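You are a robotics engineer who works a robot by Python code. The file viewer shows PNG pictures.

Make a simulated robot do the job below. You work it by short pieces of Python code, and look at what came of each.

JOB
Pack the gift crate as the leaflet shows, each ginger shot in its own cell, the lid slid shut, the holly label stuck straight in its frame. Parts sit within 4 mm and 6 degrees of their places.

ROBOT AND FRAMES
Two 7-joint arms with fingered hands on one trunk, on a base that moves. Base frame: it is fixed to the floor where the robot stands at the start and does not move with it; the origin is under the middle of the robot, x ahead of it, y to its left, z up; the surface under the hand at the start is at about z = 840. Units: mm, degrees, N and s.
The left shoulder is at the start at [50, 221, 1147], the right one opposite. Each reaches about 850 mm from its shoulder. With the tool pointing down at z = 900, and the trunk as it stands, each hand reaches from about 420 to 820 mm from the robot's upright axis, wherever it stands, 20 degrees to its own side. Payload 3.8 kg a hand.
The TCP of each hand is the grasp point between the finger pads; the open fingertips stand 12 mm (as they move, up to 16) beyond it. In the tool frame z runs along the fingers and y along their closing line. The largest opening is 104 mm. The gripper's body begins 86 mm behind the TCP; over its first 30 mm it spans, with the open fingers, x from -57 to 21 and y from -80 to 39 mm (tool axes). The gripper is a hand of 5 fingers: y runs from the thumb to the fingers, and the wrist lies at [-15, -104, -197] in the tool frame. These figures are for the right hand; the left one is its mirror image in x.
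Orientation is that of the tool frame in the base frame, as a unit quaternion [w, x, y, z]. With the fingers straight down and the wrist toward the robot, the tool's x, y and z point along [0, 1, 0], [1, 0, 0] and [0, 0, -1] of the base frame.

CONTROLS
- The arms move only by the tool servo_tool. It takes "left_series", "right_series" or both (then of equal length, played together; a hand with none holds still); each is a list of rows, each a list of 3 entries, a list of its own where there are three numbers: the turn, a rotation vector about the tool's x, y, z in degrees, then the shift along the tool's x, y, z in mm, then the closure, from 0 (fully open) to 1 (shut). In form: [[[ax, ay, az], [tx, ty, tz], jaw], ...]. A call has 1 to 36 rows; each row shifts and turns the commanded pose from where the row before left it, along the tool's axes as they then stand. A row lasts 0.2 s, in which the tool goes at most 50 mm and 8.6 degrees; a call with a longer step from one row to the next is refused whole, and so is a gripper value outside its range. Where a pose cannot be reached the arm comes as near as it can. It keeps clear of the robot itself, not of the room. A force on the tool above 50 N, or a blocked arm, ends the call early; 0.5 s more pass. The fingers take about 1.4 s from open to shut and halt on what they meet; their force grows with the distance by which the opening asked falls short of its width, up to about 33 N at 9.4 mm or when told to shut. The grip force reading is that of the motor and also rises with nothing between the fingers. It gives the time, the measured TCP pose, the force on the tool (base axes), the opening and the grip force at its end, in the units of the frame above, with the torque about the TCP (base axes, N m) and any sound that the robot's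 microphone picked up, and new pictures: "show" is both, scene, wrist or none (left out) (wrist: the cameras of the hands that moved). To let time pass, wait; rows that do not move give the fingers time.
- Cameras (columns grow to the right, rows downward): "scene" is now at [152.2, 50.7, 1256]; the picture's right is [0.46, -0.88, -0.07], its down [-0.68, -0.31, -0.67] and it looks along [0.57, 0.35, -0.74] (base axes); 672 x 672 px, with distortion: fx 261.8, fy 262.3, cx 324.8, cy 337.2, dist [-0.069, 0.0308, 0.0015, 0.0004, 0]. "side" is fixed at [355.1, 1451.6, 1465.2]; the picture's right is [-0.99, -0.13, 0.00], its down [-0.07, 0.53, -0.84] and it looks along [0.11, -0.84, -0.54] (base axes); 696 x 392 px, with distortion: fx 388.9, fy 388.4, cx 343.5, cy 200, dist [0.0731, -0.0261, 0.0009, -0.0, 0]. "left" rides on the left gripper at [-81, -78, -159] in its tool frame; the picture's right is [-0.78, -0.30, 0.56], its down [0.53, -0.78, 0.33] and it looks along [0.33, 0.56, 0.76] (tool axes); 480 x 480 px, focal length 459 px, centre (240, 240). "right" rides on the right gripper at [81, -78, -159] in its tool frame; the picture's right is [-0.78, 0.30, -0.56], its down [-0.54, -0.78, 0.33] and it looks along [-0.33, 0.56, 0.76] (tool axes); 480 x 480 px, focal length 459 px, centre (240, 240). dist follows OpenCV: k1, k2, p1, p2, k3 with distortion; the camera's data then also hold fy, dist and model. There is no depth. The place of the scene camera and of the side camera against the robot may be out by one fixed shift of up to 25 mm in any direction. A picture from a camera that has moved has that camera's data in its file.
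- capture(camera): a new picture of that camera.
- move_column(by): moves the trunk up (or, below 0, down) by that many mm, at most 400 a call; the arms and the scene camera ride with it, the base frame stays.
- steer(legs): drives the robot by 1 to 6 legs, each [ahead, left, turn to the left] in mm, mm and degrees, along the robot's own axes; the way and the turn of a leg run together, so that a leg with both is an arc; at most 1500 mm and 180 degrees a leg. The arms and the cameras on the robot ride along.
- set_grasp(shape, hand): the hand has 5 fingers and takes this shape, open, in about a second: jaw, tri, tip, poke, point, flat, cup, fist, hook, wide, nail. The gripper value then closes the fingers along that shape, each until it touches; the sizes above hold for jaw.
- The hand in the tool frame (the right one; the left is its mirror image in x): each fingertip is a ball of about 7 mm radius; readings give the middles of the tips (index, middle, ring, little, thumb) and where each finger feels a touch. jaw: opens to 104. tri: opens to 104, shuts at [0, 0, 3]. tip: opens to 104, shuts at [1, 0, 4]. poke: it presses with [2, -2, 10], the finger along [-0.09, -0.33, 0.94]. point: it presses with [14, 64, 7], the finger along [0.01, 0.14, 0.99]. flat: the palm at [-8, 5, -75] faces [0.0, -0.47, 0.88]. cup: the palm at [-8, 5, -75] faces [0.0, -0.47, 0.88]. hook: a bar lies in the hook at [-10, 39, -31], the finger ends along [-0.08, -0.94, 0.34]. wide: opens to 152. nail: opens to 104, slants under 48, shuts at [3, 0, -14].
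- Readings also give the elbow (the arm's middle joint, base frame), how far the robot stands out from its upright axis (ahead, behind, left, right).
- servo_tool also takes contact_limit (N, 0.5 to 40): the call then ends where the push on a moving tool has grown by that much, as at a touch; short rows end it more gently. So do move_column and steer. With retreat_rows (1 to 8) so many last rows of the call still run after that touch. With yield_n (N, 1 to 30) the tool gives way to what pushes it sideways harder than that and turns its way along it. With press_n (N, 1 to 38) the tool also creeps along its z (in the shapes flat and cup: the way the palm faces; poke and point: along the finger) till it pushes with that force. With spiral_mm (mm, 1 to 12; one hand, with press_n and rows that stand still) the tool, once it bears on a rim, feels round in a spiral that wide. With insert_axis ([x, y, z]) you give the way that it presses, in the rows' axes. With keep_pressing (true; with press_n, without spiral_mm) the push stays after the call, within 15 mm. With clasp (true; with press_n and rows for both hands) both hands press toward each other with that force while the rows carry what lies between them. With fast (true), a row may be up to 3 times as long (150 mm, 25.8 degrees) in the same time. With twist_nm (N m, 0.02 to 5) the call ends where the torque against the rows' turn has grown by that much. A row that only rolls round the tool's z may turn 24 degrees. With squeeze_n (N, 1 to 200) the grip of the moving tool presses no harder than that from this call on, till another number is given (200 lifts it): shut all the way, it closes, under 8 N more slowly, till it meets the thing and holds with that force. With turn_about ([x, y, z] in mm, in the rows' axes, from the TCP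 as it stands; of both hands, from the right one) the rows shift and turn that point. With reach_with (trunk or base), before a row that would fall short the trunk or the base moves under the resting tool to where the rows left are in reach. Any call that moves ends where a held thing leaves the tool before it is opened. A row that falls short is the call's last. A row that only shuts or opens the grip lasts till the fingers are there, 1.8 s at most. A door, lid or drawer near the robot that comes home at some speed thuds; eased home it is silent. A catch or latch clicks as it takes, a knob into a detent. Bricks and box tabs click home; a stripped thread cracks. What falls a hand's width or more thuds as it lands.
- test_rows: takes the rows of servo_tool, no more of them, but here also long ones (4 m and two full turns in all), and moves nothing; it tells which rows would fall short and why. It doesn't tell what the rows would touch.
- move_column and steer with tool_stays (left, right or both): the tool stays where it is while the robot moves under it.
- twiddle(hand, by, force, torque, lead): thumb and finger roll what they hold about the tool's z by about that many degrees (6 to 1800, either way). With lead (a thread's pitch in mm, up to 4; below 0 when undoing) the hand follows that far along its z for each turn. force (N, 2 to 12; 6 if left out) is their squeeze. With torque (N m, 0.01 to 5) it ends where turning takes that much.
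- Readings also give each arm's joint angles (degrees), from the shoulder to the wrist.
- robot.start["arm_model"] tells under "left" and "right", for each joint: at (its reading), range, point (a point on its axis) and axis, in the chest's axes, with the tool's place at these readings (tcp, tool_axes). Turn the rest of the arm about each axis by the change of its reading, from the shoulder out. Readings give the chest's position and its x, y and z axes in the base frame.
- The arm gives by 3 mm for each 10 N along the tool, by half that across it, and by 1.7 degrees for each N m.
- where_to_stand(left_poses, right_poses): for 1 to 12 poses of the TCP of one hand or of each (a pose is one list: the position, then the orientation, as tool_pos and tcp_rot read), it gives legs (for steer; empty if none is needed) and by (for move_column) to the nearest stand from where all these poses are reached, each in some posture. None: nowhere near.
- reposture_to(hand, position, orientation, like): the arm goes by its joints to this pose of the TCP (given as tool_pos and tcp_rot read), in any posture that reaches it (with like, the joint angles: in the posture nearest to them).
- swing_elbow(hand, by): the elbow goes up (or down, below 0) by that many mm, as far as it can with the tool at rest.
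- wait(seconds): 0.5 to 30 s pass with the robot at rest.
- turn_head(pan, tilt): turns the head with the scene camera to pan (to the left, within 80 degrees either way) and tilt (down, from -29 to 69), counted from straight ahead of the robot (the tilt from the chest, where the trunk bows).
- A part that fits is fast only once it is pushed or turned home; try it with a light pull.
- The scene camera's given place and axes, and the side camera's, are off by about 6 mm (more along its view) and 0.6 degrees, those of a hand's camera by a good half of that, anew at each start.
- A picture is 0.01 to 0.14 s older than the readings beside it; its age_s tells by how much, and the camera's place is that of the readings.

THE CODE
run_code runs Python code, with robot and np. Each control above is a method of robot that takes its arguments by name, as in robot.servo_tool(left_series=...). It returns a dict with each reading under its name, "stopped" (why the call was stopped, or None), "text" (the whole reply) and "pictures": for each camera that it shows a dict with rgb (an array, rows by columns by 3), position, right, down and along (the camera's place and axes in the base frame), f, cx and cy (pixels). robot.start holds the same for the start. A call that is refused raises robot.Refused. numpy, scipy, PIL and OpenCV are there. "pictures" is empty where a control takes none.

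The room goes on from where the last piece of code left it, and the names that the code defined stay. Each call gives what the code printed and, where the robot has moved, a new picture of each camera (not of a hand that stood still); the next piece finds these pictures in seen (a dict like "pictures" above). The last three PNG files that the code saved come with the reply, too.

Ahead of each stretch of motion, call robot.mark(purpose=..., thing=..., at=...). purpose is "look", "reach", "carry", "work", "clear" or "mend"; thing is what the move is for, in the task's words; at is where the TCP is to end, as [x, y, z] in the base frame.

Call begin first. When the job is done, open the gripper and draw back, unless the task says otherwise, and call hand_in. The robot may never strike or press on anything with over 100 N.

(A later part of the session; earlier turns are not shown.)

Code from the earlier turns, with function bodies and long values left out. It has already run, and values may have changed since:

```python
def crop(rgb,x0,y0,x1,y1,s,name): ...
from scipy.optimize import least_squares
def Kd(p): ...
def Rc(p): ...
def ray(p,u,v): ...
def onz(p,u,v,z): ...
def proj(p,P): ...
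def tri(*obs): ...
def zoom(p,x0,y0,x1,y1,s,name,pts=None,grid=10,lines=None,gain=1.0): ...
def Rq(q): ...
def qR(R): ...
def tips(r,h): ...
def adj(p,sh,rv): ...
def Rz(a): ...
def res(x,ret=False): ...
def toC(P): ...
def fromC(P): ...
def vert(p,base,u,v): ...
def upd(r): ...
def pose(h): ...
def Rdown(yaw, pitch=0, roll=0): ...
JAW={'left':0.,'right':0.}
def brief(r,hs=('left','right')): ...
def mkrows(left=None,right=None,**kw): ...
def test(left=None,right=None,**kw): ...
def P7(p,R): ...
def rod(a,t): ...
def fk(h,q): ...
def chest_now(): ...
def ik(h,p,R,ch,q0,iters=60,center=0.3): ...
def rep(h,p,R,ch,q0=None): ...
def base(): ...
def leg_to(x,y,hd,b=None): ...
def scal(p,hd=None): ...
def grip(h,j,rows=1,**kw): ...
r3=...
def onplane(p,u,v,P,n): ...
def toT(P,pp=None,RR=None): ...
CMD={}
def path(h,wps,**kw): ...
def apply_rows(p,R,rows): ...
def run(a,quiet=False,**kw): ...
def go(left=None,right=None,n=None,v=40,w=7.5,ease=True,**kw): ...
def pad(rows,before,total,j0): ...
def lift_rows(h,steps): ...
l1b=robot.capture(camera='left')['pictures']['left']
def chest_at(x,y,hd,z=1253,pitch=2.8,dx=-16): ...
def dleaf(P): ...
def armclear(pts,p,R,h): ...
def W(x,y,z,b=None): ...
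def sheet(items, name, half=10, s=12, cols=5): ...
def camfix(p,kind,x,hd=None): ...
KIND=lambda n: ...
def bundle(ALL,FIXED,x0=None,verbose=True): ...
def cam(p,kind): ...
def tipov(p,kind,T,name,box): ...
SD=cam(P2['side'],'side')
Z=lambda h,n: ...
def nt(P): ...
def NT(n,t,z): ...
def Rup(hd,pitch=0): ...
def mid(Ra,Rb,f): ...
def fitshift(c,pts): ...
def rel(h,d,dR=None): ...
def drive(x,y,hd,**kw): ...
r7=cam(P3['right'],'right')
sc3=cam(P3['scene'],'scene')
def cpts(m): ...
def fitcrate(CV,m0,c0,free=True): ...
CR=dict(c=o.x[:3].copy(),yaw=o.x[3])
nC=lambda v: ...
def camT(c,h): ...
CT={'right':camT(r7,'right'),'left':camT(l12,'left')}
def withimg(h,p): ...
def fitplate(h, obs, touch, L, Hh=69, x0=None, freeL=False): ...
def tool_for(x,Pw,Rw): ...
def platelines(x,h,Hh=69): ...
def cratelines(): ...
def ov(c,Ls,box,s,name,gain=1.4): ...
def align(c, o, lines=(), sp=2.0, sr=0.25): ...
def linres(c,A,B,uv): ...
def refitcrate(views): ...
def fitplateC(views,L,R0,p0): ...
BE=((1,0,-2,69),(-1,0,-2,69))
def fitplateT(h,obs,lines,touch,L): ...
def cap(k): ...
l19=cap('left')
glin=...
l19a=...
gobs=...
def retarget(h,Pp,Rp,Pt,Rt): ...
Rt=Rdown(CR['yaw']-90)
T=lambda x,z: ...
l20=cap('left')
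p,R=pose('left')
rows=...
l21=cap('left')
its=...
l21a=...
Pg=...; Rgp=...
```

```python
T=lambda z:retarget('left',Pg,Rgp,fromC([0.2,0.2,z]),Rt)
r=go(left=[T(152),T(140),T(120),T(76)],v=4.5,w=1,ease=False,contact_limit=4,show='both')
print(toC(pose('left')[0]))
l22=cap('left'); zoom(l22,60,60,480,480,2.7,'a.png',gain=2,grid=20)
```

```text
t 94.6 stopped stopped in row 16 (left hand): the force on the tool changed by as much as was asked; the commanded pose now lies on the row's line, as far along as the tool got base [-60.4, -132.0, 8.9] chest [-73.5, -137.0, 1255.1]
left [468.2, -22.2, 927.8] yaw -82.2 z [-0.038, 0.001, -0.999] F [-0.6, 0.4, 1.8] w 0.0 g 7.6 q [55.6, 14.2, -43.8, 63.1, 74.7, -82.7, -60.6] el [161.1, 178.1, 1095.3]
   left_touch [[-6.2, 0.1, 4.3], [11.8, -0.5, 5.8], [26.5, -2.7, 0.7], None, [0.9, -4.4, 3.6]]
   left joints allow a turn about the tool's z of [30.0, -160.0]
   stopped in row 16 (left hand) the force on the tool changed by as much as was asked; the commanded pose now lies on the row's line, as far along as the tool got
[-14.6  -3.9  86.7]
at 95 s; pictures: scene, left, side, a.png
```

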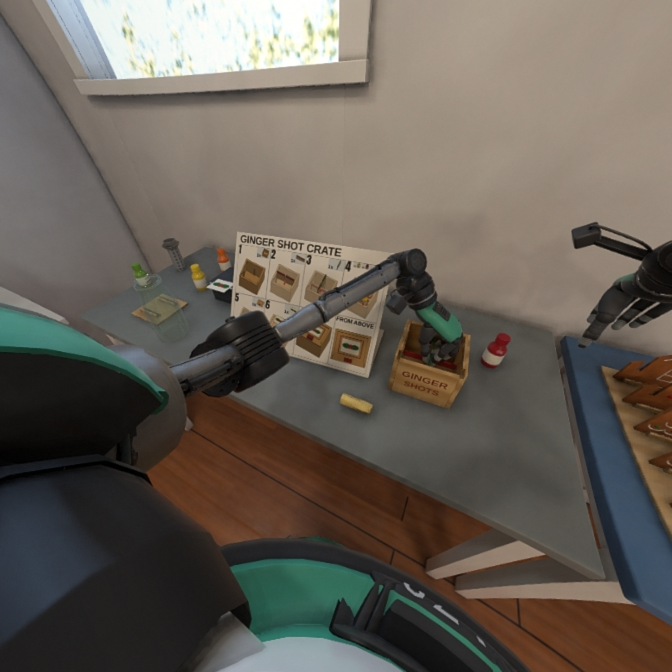

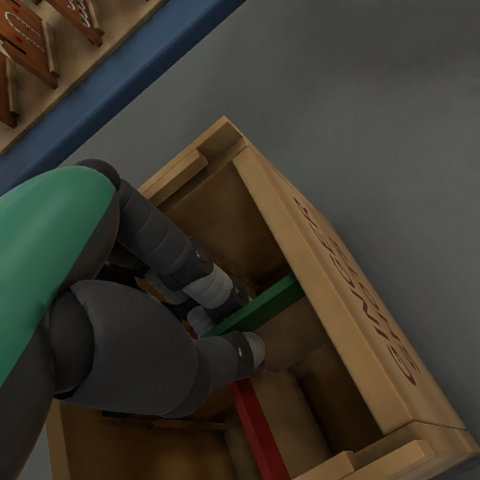

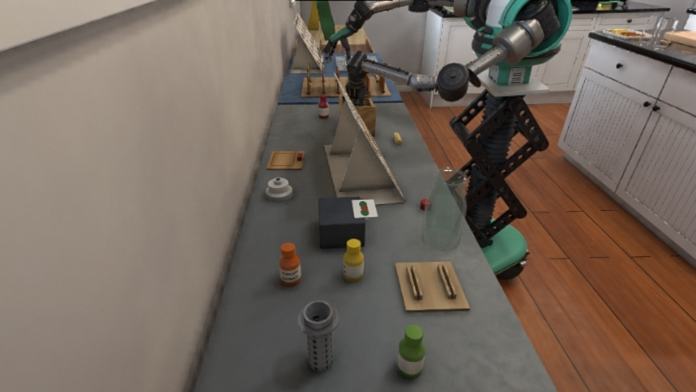

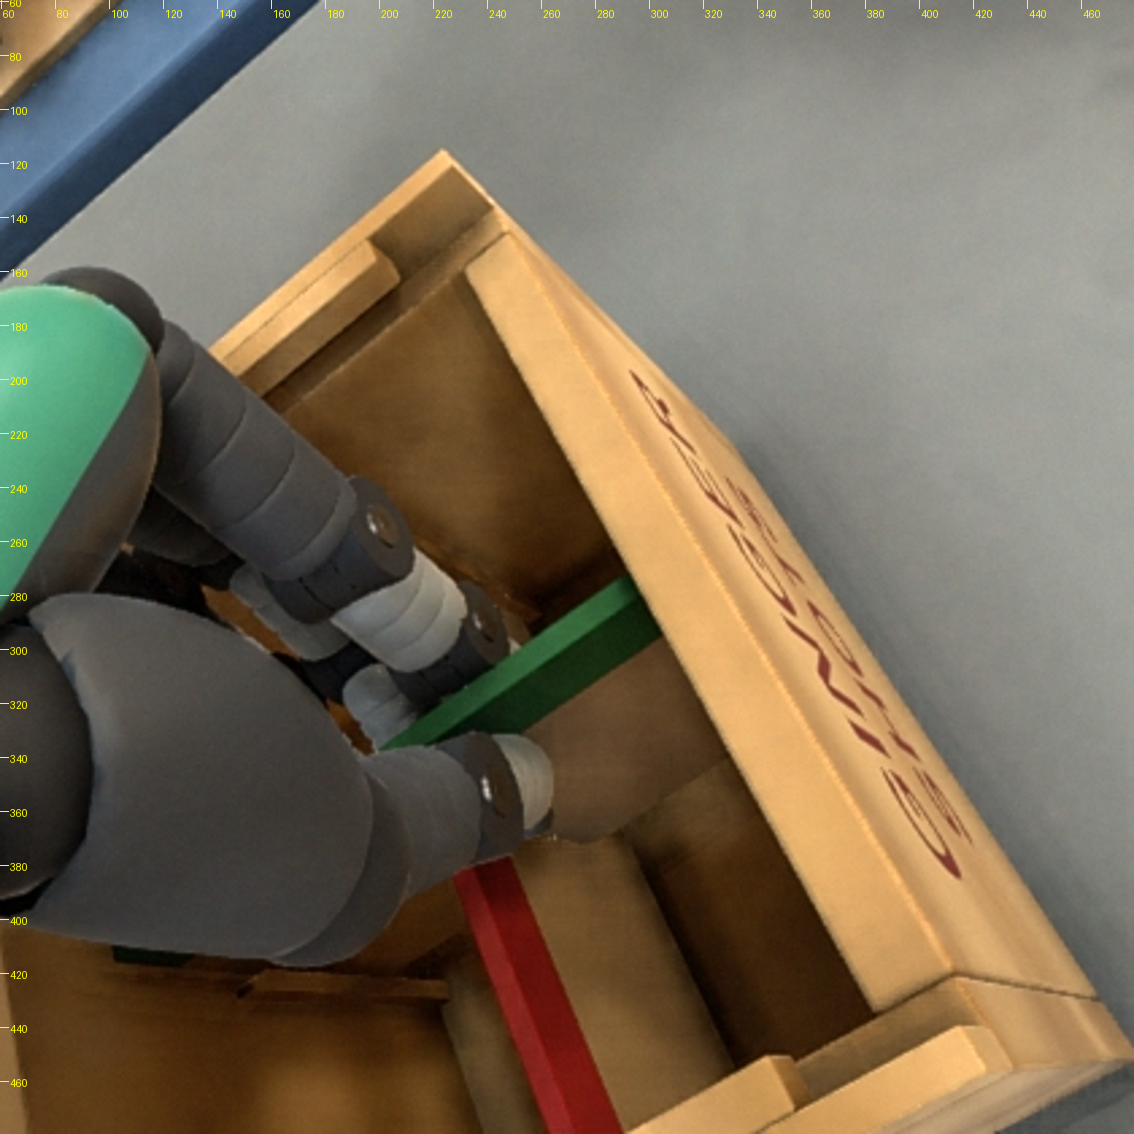

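```python
p,R=pose('left')
rows=path('left',[(p+[0,0,2],R,1.0)],n=1)+[[[0,0,0],[0,0,0],0.88]]*2
JAW['left']=0.88
rows+=path('left',[(p+[0,0,22],R,0.88)],v=10,start=(p+[0,0,2],R))
r=run(dict(left_series=rows),show='both')
l23=cap('left'); ov(l23,[fromC([(-52.6,-2,78.5),(52.6,-2,78.5),(52.6,2,78.5),(-52.6,2,78.5)]),fromC([(-2,60.5,78.5),(-2,-60.5,78.5),(2,-60.5,78.5),(2,60.5,78.5)])]+cratelines()[:3],(60,100,480,480),2.7,'a.png',2)
```

```text
t 96.9 stopped None base [-60.5, -132.0, 8.9] chest [-73.7, -137.1, 1255.1]
left [466.5, -20.7, 950.9] yaw -82.1 z [-0.036, 0.002, -0.999] F [-0.1, 0.7, 0.5] w 11.7 g 0.0 q [56.8, 14.7, -43.1, 65.1, 75.1, -84.6, -58.5] el [161.5, 185.0, 1104.1]
   left joints allow a turn about the tool's z of [40.0, -150.0]
at 97 s; pictures: scene, left, side, a.png
```

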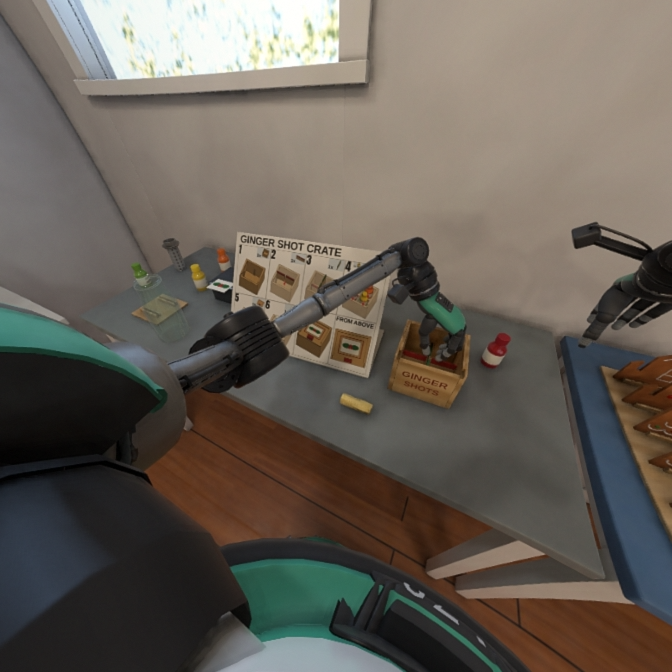

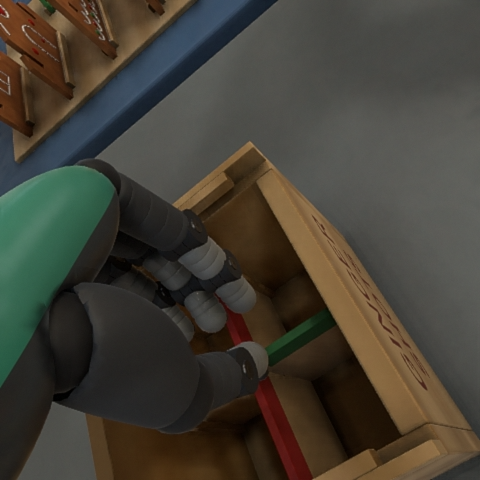

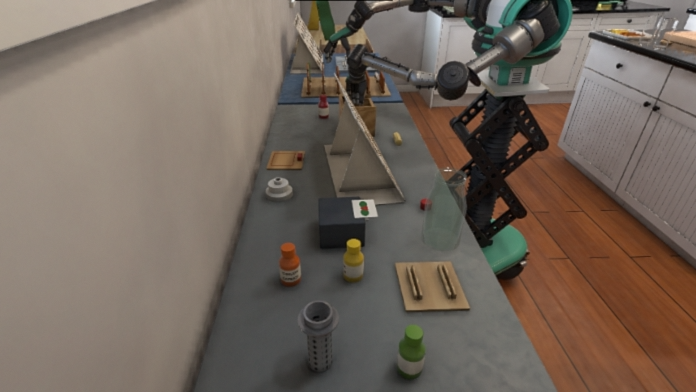

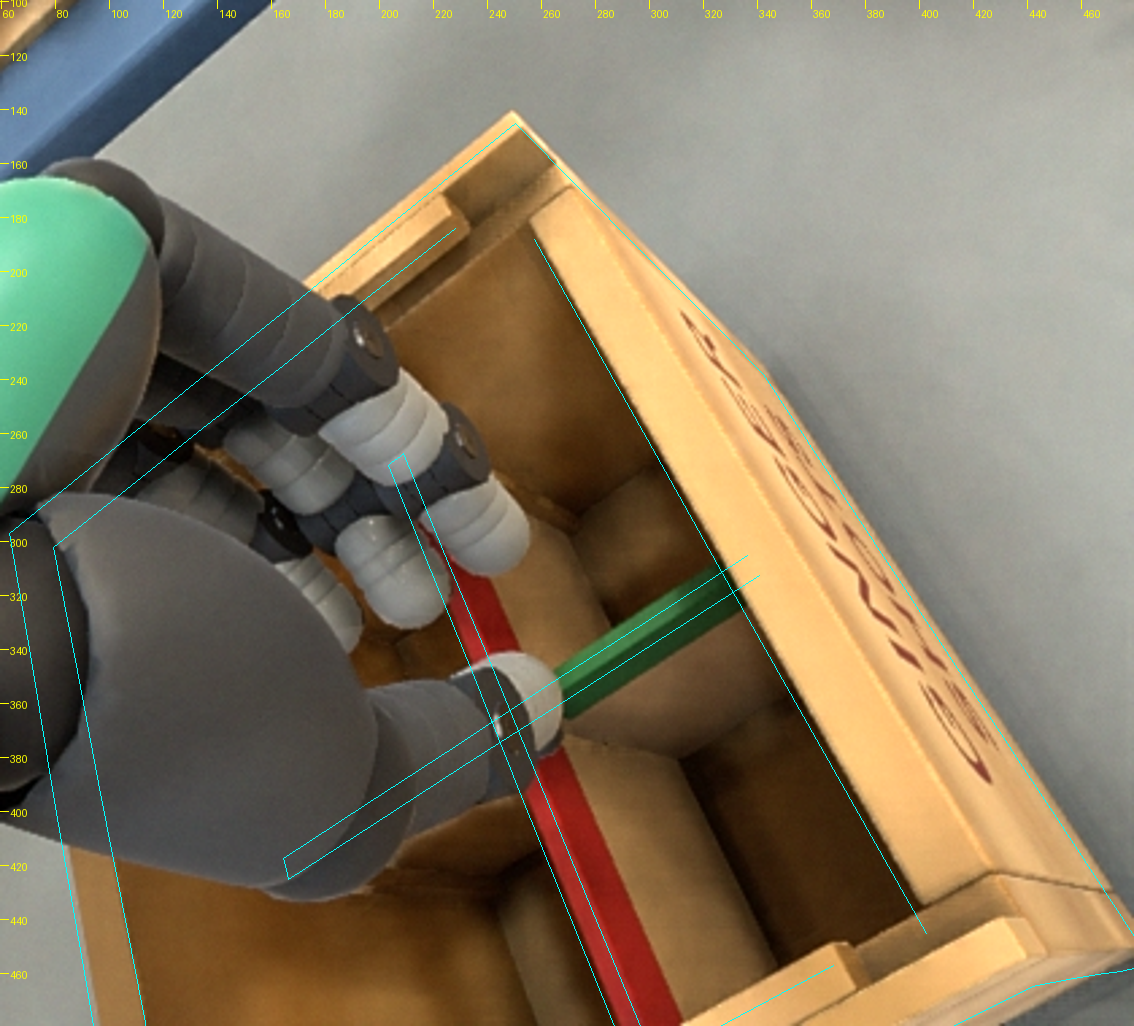

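```python
print(tri((r7,71.5,99.5),(sc3,503.5,337.3),(SD,323,95)))
def bottlelines(b,rb=21,rc=14,H=94,hc=18,hb=60):
    w=np.linspace(0,2*np.pi,25); c=lambda r_,z:np.c_[b[0]+r_*np.cos(w),b[1]+r_*np.sin(w),b[2]+z+0*w]
    return [c(rb,0),c(rb,hb),c(rc,H),c(rc,H-hc)]
def fitbottle(c,uv,z): return onz(c,*uv,z)
b=onz(cam(l1b,'left'),226.7,134.2,935.5); b[2]=841.5
ov(cam(l1b,'left'),bottlelines(b),(190,100,340,235),7,'a.png',1.8)
b=onz(cam(r3,'right'),422.3,90.7,935.5); b[2]=841.5
ov(cam(r3,'right'),bottlelines(b),(290,55,450,195),7,'b.png',1.5)
b=onz(r7,71.5,99.5,935.5); print(b); b[2]=841.5
ov(r7,bottlelines(b),(15,75,105,180),8,'c.png',1.5)
```

```text
(array([ 636.6, -140.5,  932.5]), [0.9, 1.5, 2.1])
[ 633.5 -140.8  935.5]
at 97 s; pictures: a.png, b.png, c.png
```

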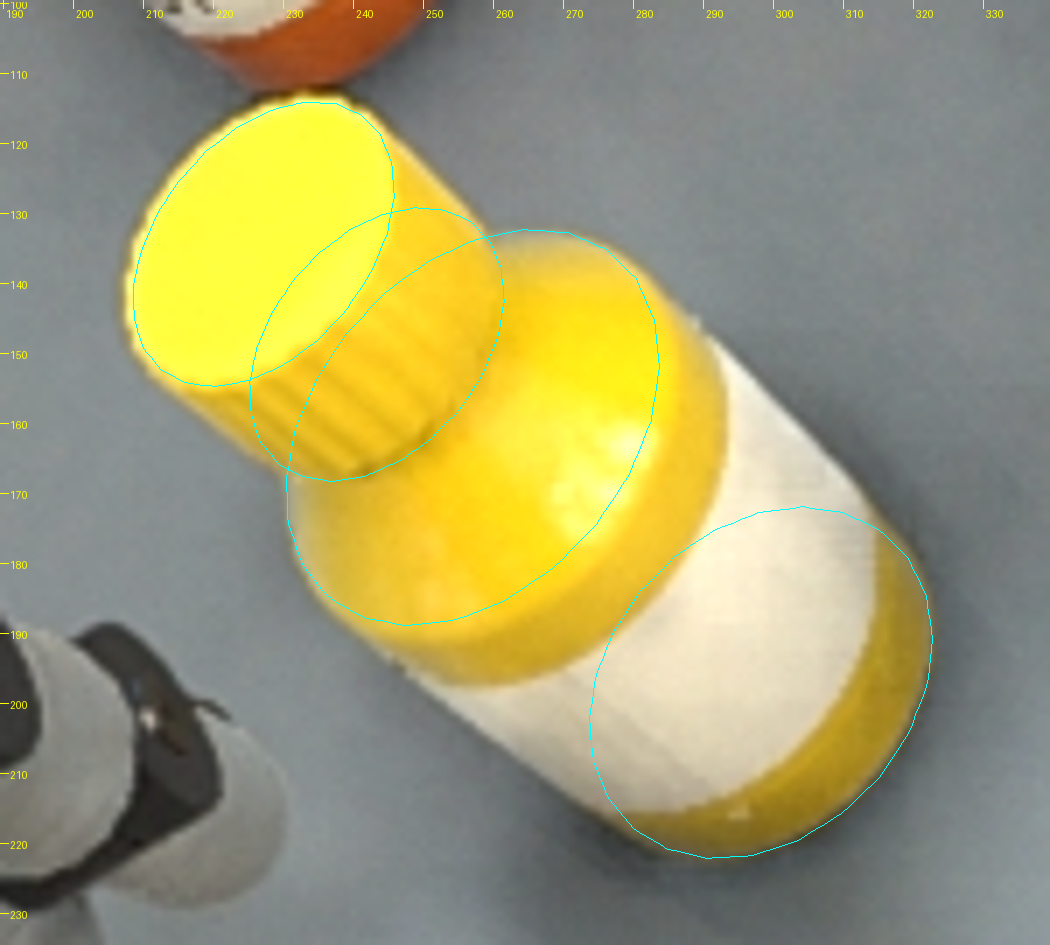

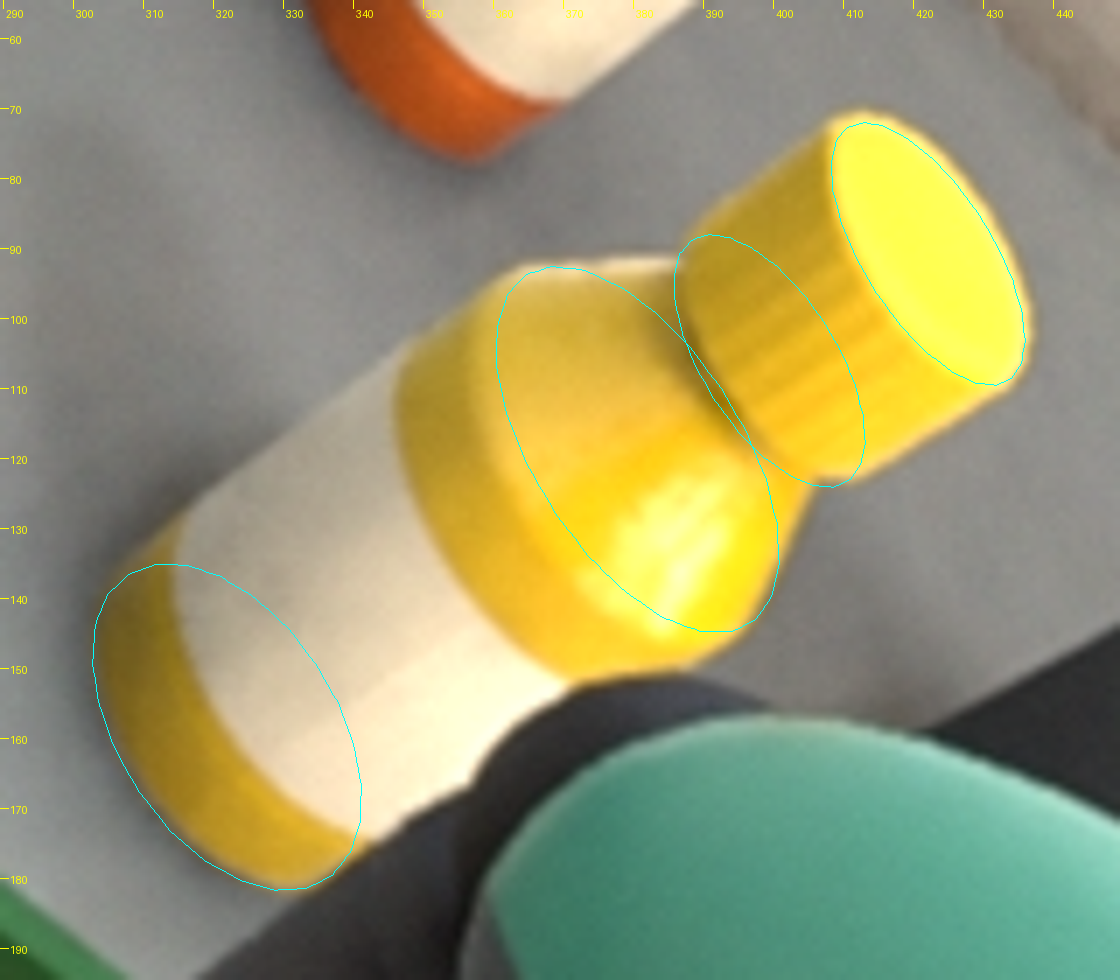

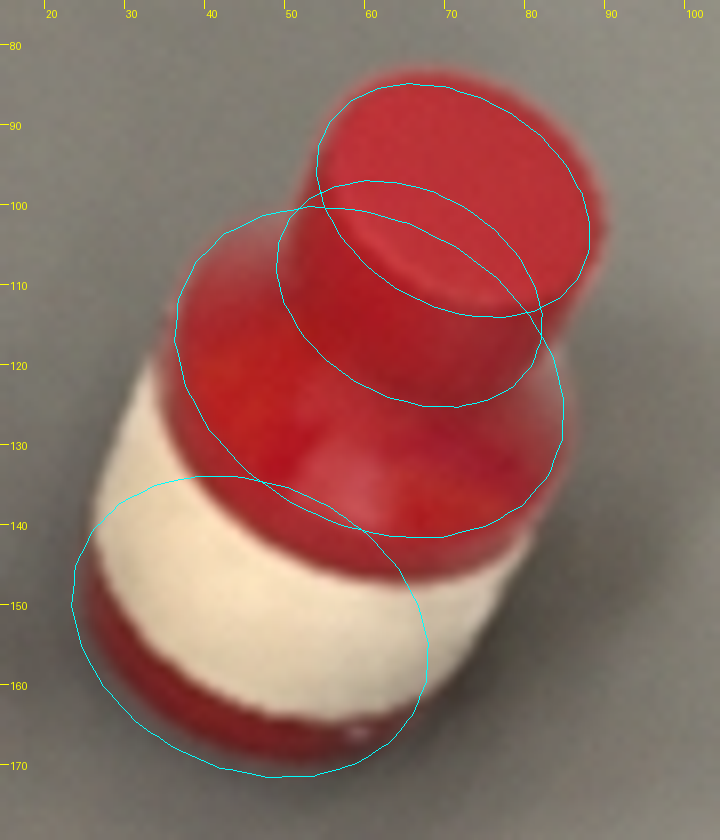

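```python
robot.mark(purpose='reach',thing='red ginger shot',at=[636,-140,931.5])
r=upd(robot.set_grasp(shape='tri',hand='right')); JAW['right']=0.
p,R=CMD.get('left',pose('left'))
ll_=path('left',[(p+[0,0,45],R,0.85),((440,40,1075),Rdown(-62),0.7),(W(440,300,1115),Rdown(5),0.45)],v=36)
rr_=path('right',[((628,-160,1015),Rdown(-30),0.4),((636,-140,972),Rdown(-33),0.5)],v=22)
N=max(len(ll_),len(rr_)+6); a=dict(left_series=pad(ll_,0,N,JAW['left']),right_series=pad(rr_,N-len(rr_),N,0.))
t=robot.test_rows(**a); print(t['text'])
if t['text'].startswith('every row'):
    r=run(a,show='both'); print(r['right_fingertips'])
    r14=cap('right'); ov(r14,bottlelines((636,-140,841.5),21.5,14.5,94,17),(100,220,340,440),5,'a.png',1.5)
```

```text
every row is in reach
left fingertips at the last pose, as now bent (base frame): [[341.0, 230.0, 1112.0], [339.0, 246.0, 1113.0], [338.0, 262.0, 1116.0], [339.0, 277.0, 1128.0], [313.0, 232.0, 1113.0]]
right fingertips at the last pose, as now bent (base frame): [[690.0, -164.0, 970.0], [682.0, -178.0, 969.0], [617.0, -155.0, 1023.0], [609.0, -164.0, 1028.0], [588.0, -107.0, 971.0]]
t 101.2 stopped None base [-60.5, -132.0, 8.9] chest [-73.7, -137.1, 1255.4]
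left [325.3, 232.8, 1115.7] yaw 4.8 z [0.005, 0.006, -1.0] F [0.8, -0.1, 0.3] w 56.0 g 0.0 q [24.9, 64.5, -2.4, 126.9, 61.4, -89.4, 30.1] el [-39.1, 359.6, 1147.4]
right [635.8, -137.7, 970.9] yaw -32.9 z [-0.002, -0.001, -1.0] F [0.0, -0.1, 0.7] w 50.5 g 0.1 q [86.4, 5.0, -95.6, 39.7, -126.6, 75.3, -95.0] el [288.7, -296.9, 1217.5]
   left joints allow a turn about the tool's z of [200.0, -50.0]
   right joints allow a turn about the tool's z of [10.0, -60.0]
[[9.8, 32.2, 4.2], [-9.1, 32.1, 3.7], [-24.3, -6.7, -55.9], [-36.3, -8.3, -62.0], [0.3, -32.6, 3.1]]
at 101 s; pictures: scene, right, left, side, a.png
```

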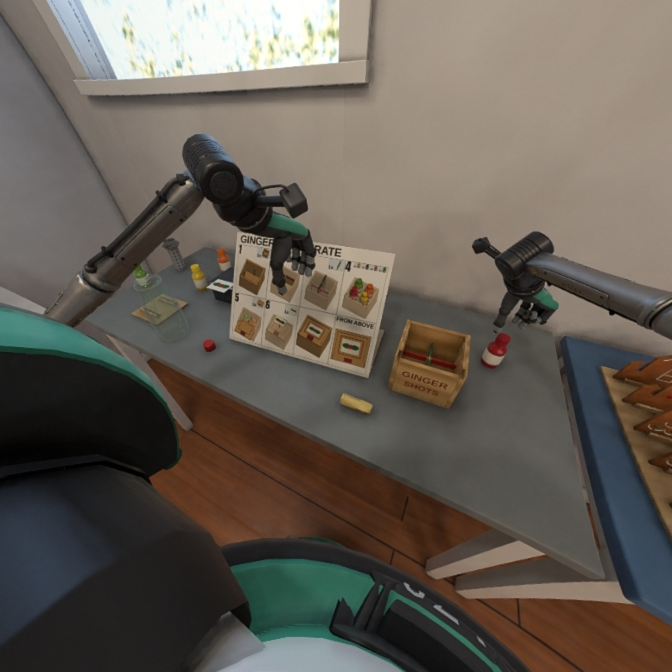

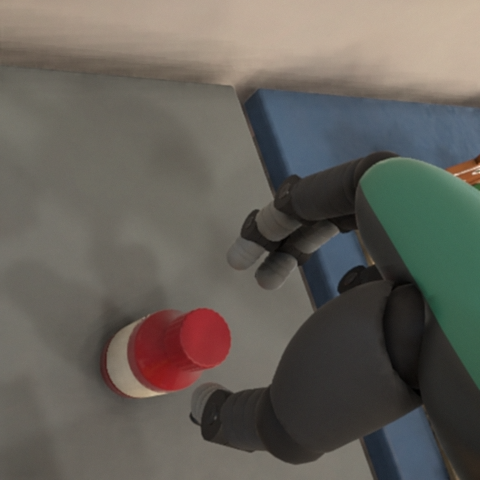

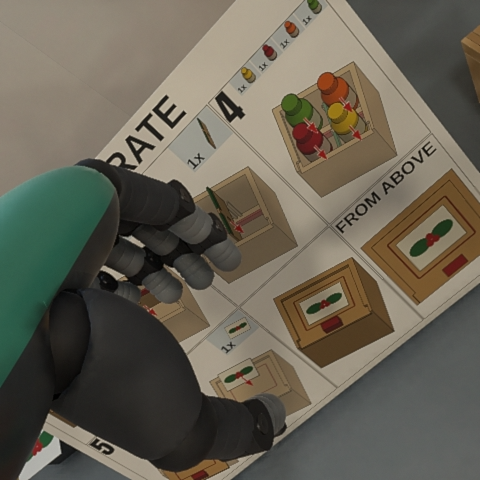

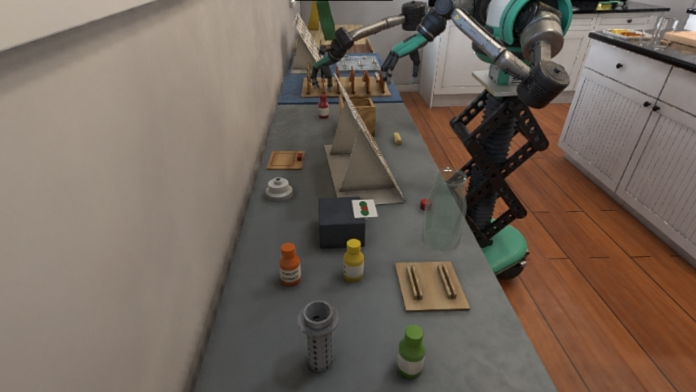

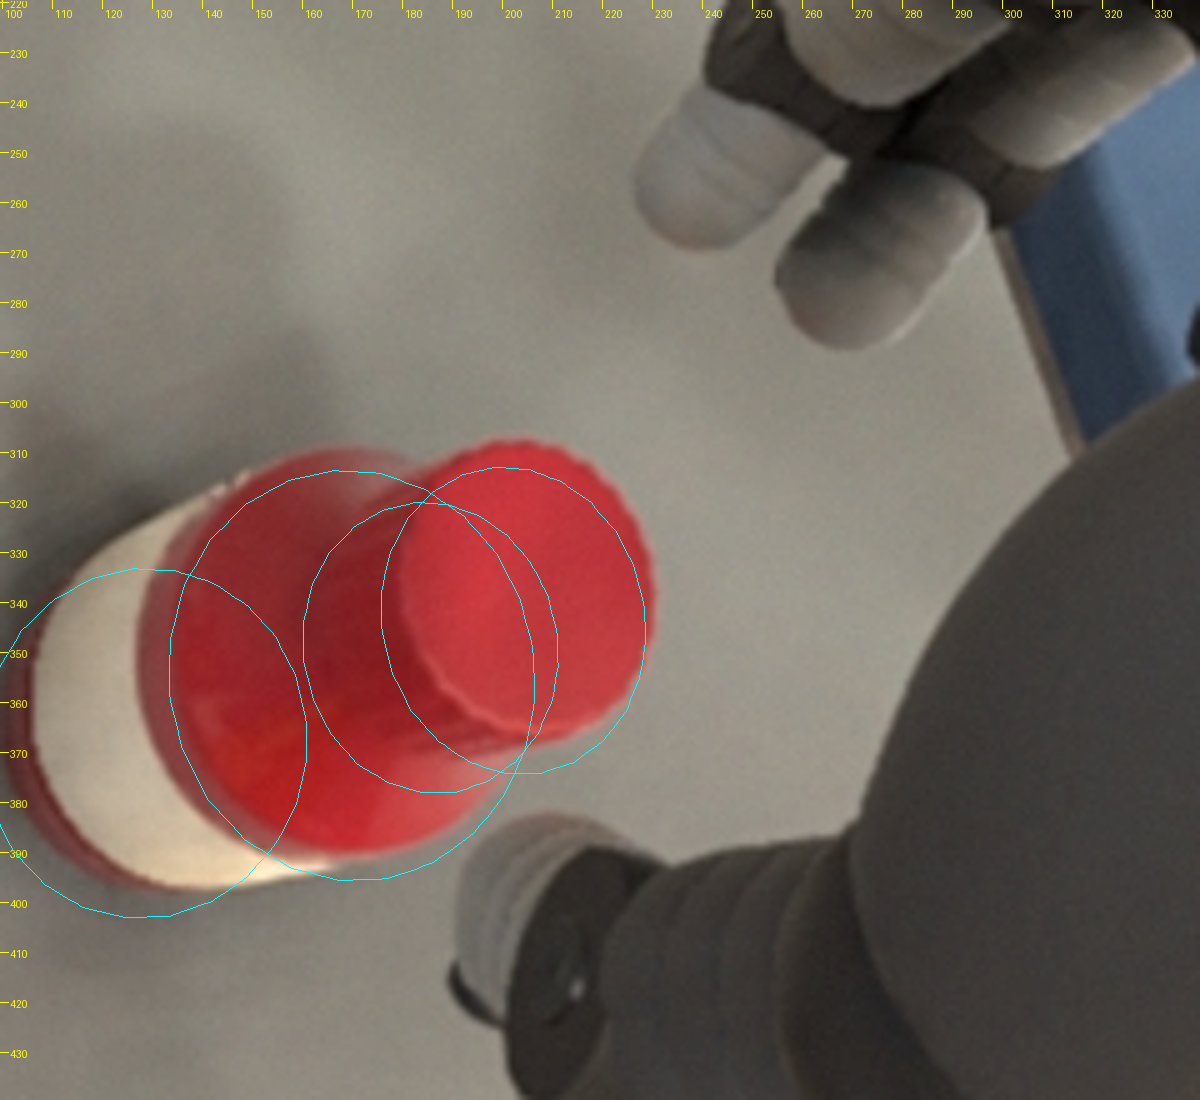

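```python
X,dd=tri((r14,205,337),(r7,72.5,98)); print(X,dd,onz(r14,205,337,935.5),onz(r14,205,337,934))
B=onz(r14,205,337,934.5)
def to(h,P,R=None,j=None):
    # target in measured coordinates, corrected for the present servo offset
    return (np.array(P,float),R,j)
r=go(right=[(np.r_[B[:2],950],Rdown(-33),0.52),(np.r_[B[:2],931],Rdown(-33),0.56)],v=12,contact_limit=5)
if r['stopped'] is None:
    r=grip('right',1.0,rows=3,squeeze_n=10,show='wrist')
    r15=cap('right'); zoom(r15,100,220,340,440,5,'a.png',gain=1.5)
```

```text
[ 637.5 -140.8  934.8] [1.6, 1.6] [ 638.7 -141.5  935.5] [ 638.9 -142.4  934. ]
t 103.4 stopped None base [-60.5, -132.0, 8.9] chest [-73.8, -136.9, 1255.4]
right [640.6, -140.1, 930.0] yaw -32.9 z [0.0, 0.0, -1.0] F [-0.4, -0.5, -1.4] w 45.6 g 0.1 q [82.4, 1.4, -96.8, 31.9, -127.3, 70.0, -96.0] el [281.5, -281.7, 1199.2]
   right joints allow a turn about the tool's z of [0.0, -60.0]
t 105.5 stopped None base [-60.5, -132.0, 8.9] chest [-73.6, -136.9, 1255.4]
right [640.7, -140.3, 929.9] yaw -32.9 z [0.0, 0.0, -1.0] F [-0.1, 0.0, -0.2] w 22.5 g 6.6 q [82.4, 1.4, -96.8, 31.9, -127.3, 70.0, -95.9] el [281.5, -281.7, 1199.2]
   left_mean force [-0.12, 0.16, 0.12]
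   right_mean force [-0.05, 0.11, 0.01]
   right_touch [[4.4, 9.6, 3.1], [-7.3, 12.0, 3.9], None, None, [-0.5, -15.4, 2.7]]
   right joints allow a turn about the tool's z of [0.0, -60.0]
[[7.5, 14.5, 4.2], [-8.8, 17.5, 2.8], [-23.8, -6.9, -60.0], [-34.9, -8.2, -66.0], [-0.3, -20.9, 3.9]]
at 105 s; pictures: scene, right, side, a.png
```

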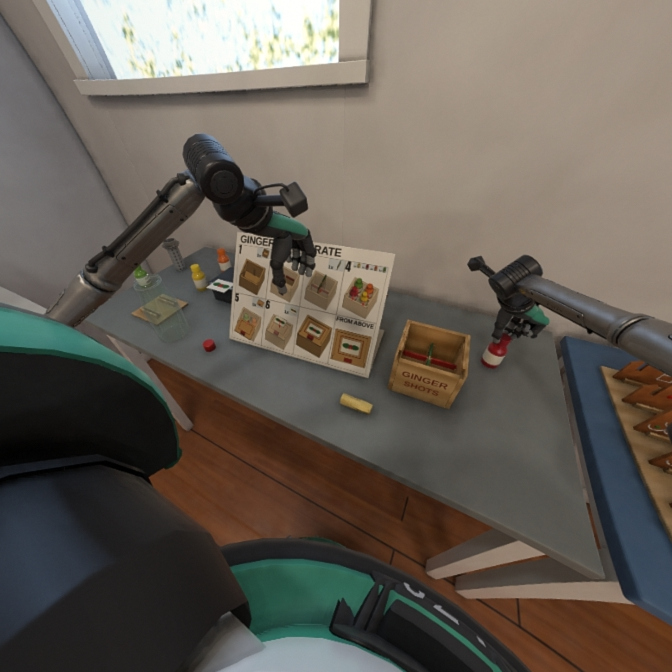

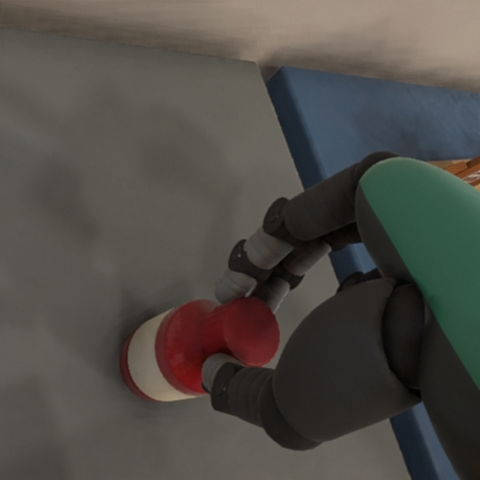

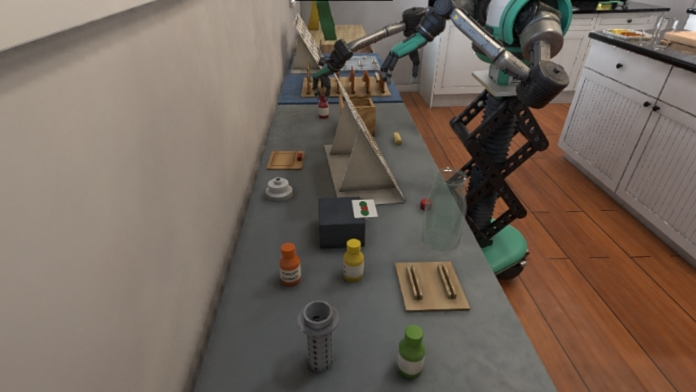

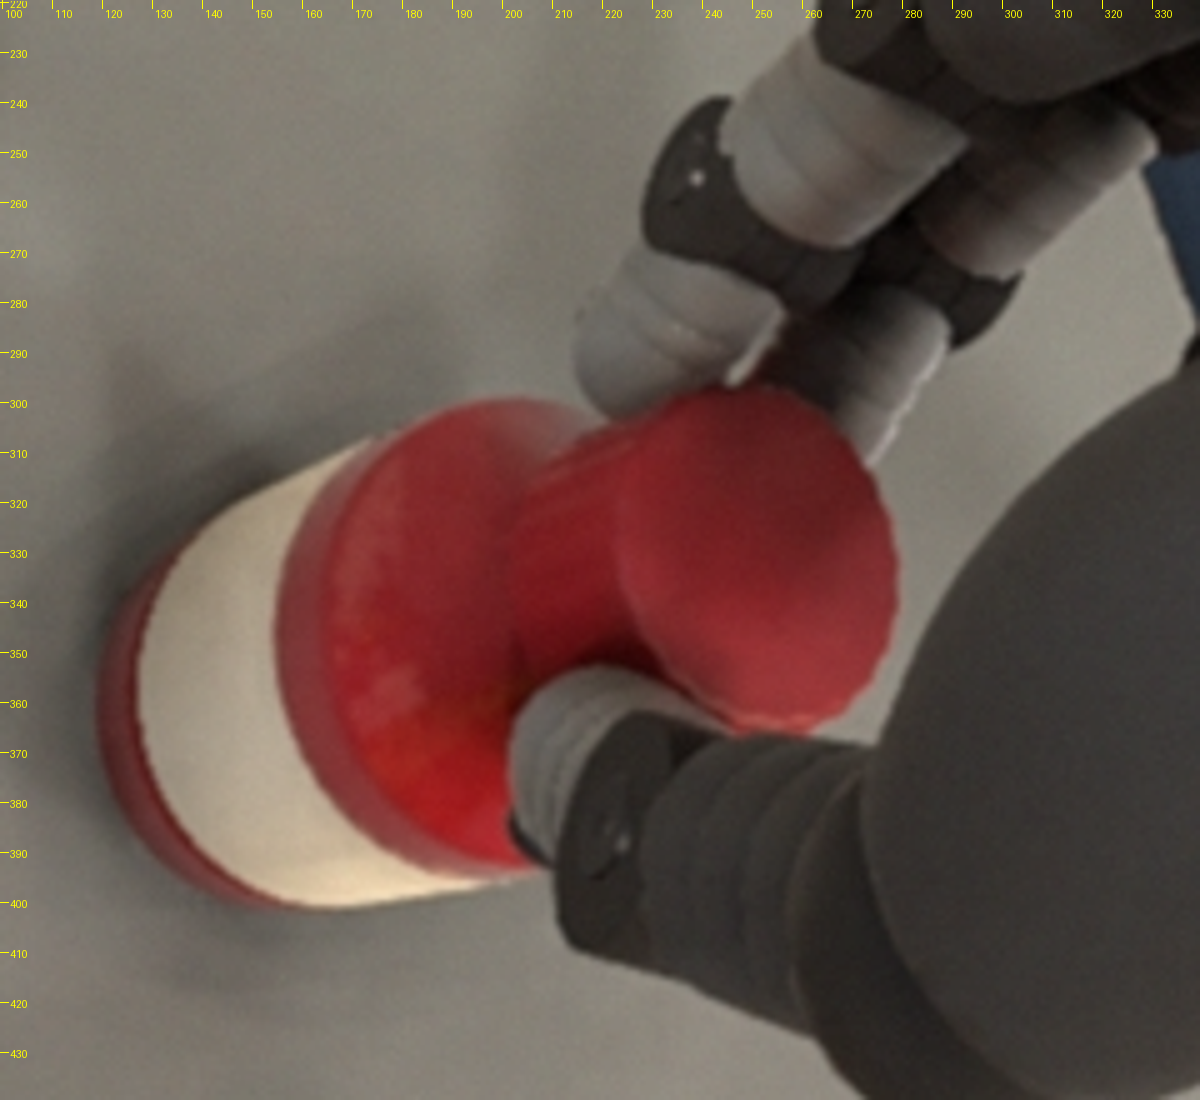

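```python
def inhand_cap(h,uv,z):
    return onplane(CT[h],*uv,[0,0,z],[0,0,1])
capT=inhand_cap('right',(251,331),930-934.8); print(capT)
CELL=dict(red=(-27.75,31.75),yellow=(-27.75,-31.75),green=(27.75,31.75),orange=(27.75,-31.75))
Rb_=Rdown(-33)
def tcp_for_cap(capT,R,cell,zb): return fromC([*CELL[cell],zb+94])-R@capT
ph=tcp_for_cap(capT,Rb_,'red',128); print(ph)
robot.mark(purpose='carry',thing='red ginger shot',at=list(map(float,ph-[0,0,118.5])))
l0,st=lift_rows('right',[5,12])
rows=l0+path('right',[((632,-134,1030),Rb_),((570,-85,1078),Rb_),(ph+[15,-12,12],Rb_),(ph,Rb_)],v=26,start=st)
t=robot.test_rows(right_series=rows+path('right',[(ph-[0,0,120],Rb_)],start=(ph,Rb_))); print(t['text'])
if t['text'].startswith('every row'):
    r=run(dict(right_series=rows),show='both')
    def inhandlines(h,capT,ax=(0,0,1)):
        p,R=pose(h); ax=R@np.array(ax,float); top=p+R@capT; a=np.cross(ax,[1,0,0]); a/=np.linalg.norm(a); b=np.cross(ax,a); w=np.linspace(0,2*np.pi,25)[:,None]
        return [top+ax*d+rr*(np.cos(w)*a+np.sin(w)*b) for d,rr in ((0,14.5),(34,21.5),(94,21.5))]
    divl=lambda:[fromC([(-52.6,-2,78.5),(52.6,-2,78.5),(52.6,2,78.5),(-52.6,2,78.5)]),fromC([(-2,60.5,78.5),(-2,-60.5,78.5),(2,-60.5,78.5),(2,60.5,78.5)])]
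    r16=cap('right'); Ls=inhandlines('right',capT)+cratelines()[:3]+divl()
    ov(r16,Ls,(0,180,340,480),3.5,'a.png',1.6); ov(cap('scene'),Ls,(370,280,490,415),8,'c.png')
```

```text
[-3.3 -2.  -4.8]
[ 451.2   11.5 1058.3]
every row is in reach
right fingertips at the last pose, as now bent (base frame): [[469.0, 12.0, 936.0], [462.0, -4.0, 937.0], [434.0, -4.0, 1000.0], [427.0, -12.0, 1006.0], [435.0, 24.0, 937.0]]
t 108.8 stopped None base [-60.5, -132.0, 8.9] chest [-74.8, -136.2, 1257.5]
right [453.4, 13.5, 1059.9] yaw -33.0 z [0.003, -0.001, -1.0] F [-0.3, -0.4, -0.5] w 20.0 g 9.8 q [94.0, -1.9, -91.5, 70.6, -122.5, 103.8, -69.3] el [279.3, -262.4, 1260.8]
   right_touch [[5.1, 10.3, 4.1], [-8.4, 12.2, 4.3], None, None, [-0.8, -15.3, 2.4]]
   right joints allow a turn about the tool's z of [40.0, -90.0]
at 109 s; pictures: scene, right, side, a.png, c.png
```

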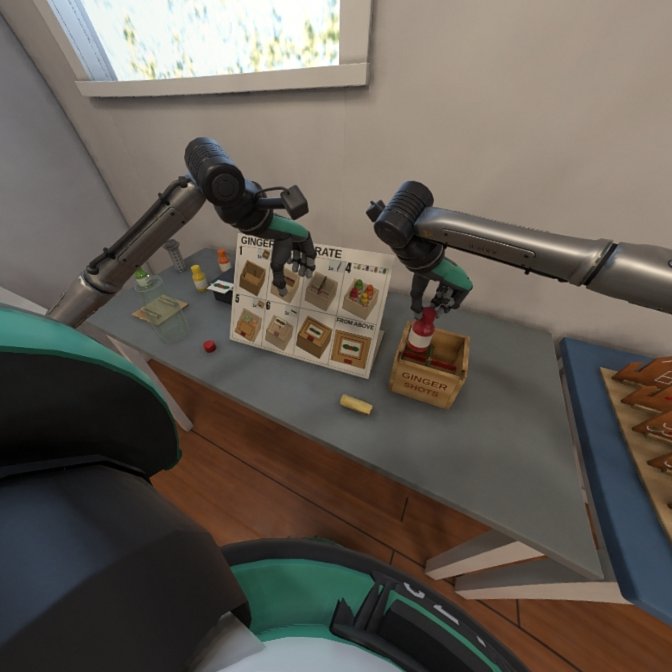

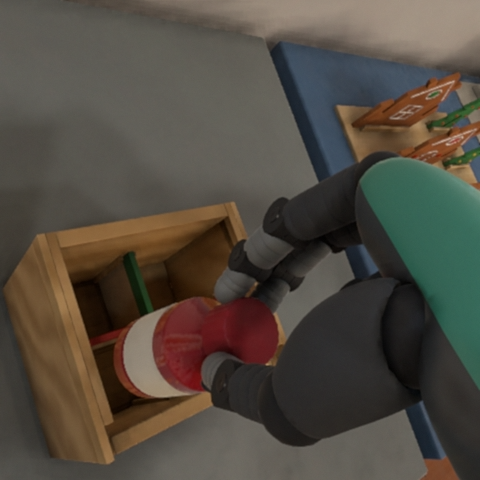

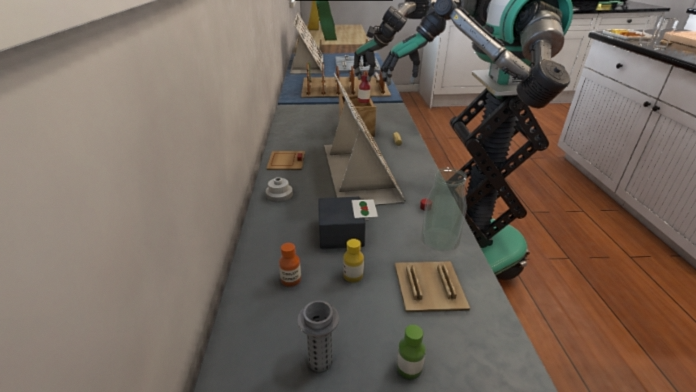

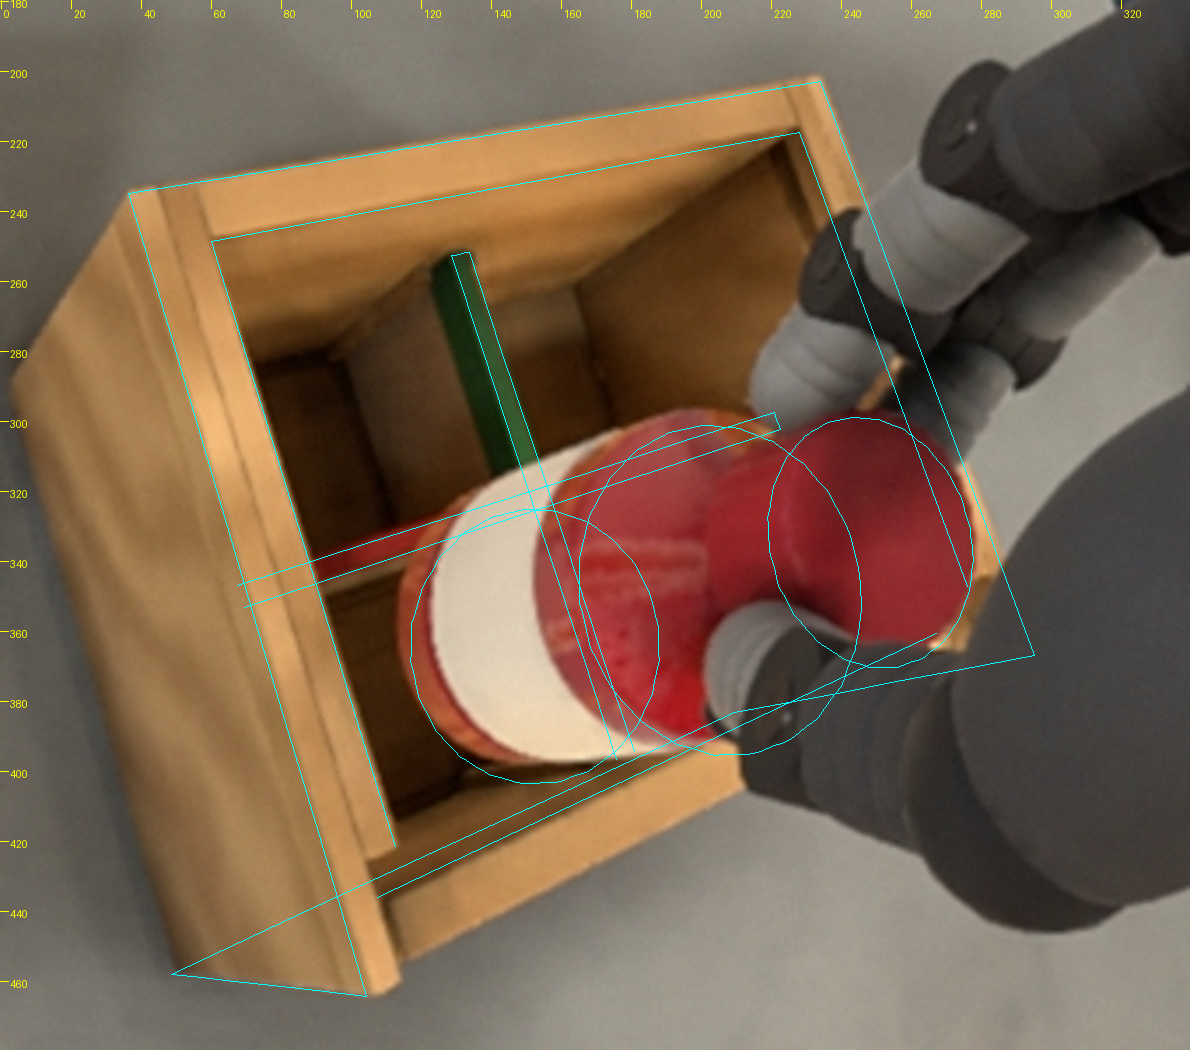

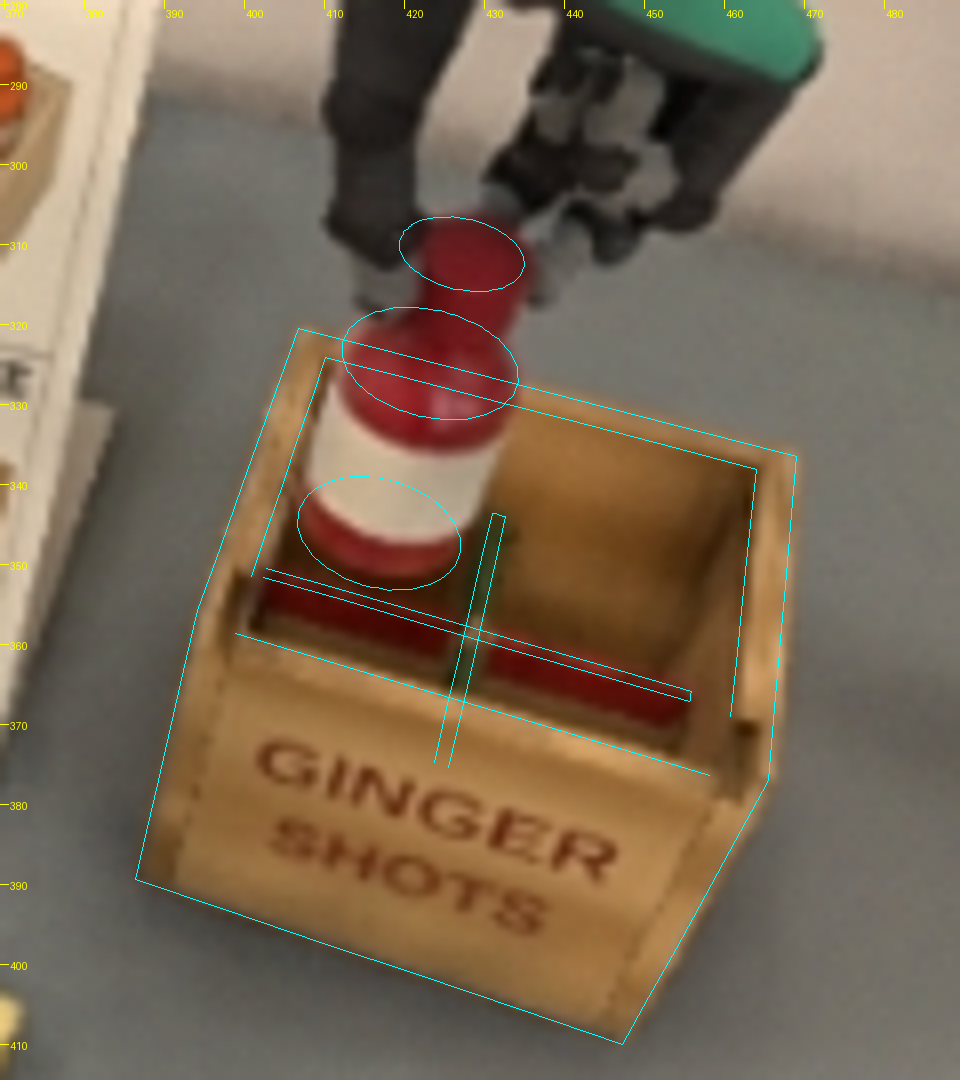

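```python
def circ(top,ax,d,rr,n=240):
    a=np.cross(ax,[1,0,0]); a/=np.linalg.norm(a); b=np.cross(ax,a); w=np.linspace(0,2*np.pi,n)[:,None]
    return top+ax*d+rr*(np.cos(w)*a+np.sin(w)*b)
def dcurve(U,uv):
    A,Bb=U[:-1],U[1:]; d=Bb-A; t=np.clip(((uv-A)*d).sum(1)/(d*d).sum(1),0,1); return np.linalg.norm(A+d*t[:,None]-uv,axis=1).min()
RING=dict(cap=(0,14.3),bot=(94,21.3),lt=(44,21.5),lb=(83,21.5))
def fitbot(views,top0,sz=1.0,stilt=4,ztop=None):
    def parts(z):
        ax=np.array([np.tan(np.radians(z[3])),np.tan(np.radians(z[4])),-1]); return z[:3],ax/np.linalg.norm(ax)
    def f(z):
        top,ax=parts(z); e=[]
        for c,o,s in views:
            for k,uvs in o.items():
                if k=='capc': e+=list((proj(c,top)[0]-uvs)/s*1.5); continue
                U=proj(c,circ(top,ax,*RING[k])); e+=[dcurve(U,np.array(uv))/s for uv in uvs]
        return np.r_[e,(z[2]-top0[2])/sz,z[3:5]/stilt]
    o=least_squares(f,np.r_[top0,0.01,0.01],loss='soft_l1'); top,ax=parts(o.x)
    print('top',toC(top),'bottom',toC(top+94*ax),'tilt',o.x[3:],'res',o.fun); return top,ax
p,R=pose('right'); sc8=cap('scene')
r16a=align(r16,dict(BLt=(36,234),BRt=(233.5,201.3),iBLt=(60,247),iBRt=(227.5,217),FLt=(104.5,464.5),lipL=(112.5,422),BLb=(2.5,289)))
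top,ax=fitbot([(r16a,dict(capc=np.array((250,329.5)),bot=[(113,356),(116,375),(125,388),(138,396),(118,337)]),.8),(sc8,dict(bot=[(407.3,344),(412,349.5),(419,351.3),(425,348.5)]),.7)],p+R@capT)
ov(r16a,[circ(top,ax,*v) for v in RING.values()],(90,270,300,420),5,'a.png',1.6)
```

```text
align [0.05, -0.68, -0.72, -0.06, -0.07, 0.07] res [-0.1  0.3  1.1  1.2 -0.5  1.4  1.3 -0.9 -0.1 -0.5  0.1 -1.5 -1.5  0.2]
top [-23.9  33.3 224.7] bottom [-21.1  35.1 130.7] tilt [1.4 1.4] res [-0.  -0.   0.4  0.   0.   0.3  0.2  1.1  0.6  0.4  0.9  1.1  0.4  0.4]
at 109 s; pictures: a.png
```

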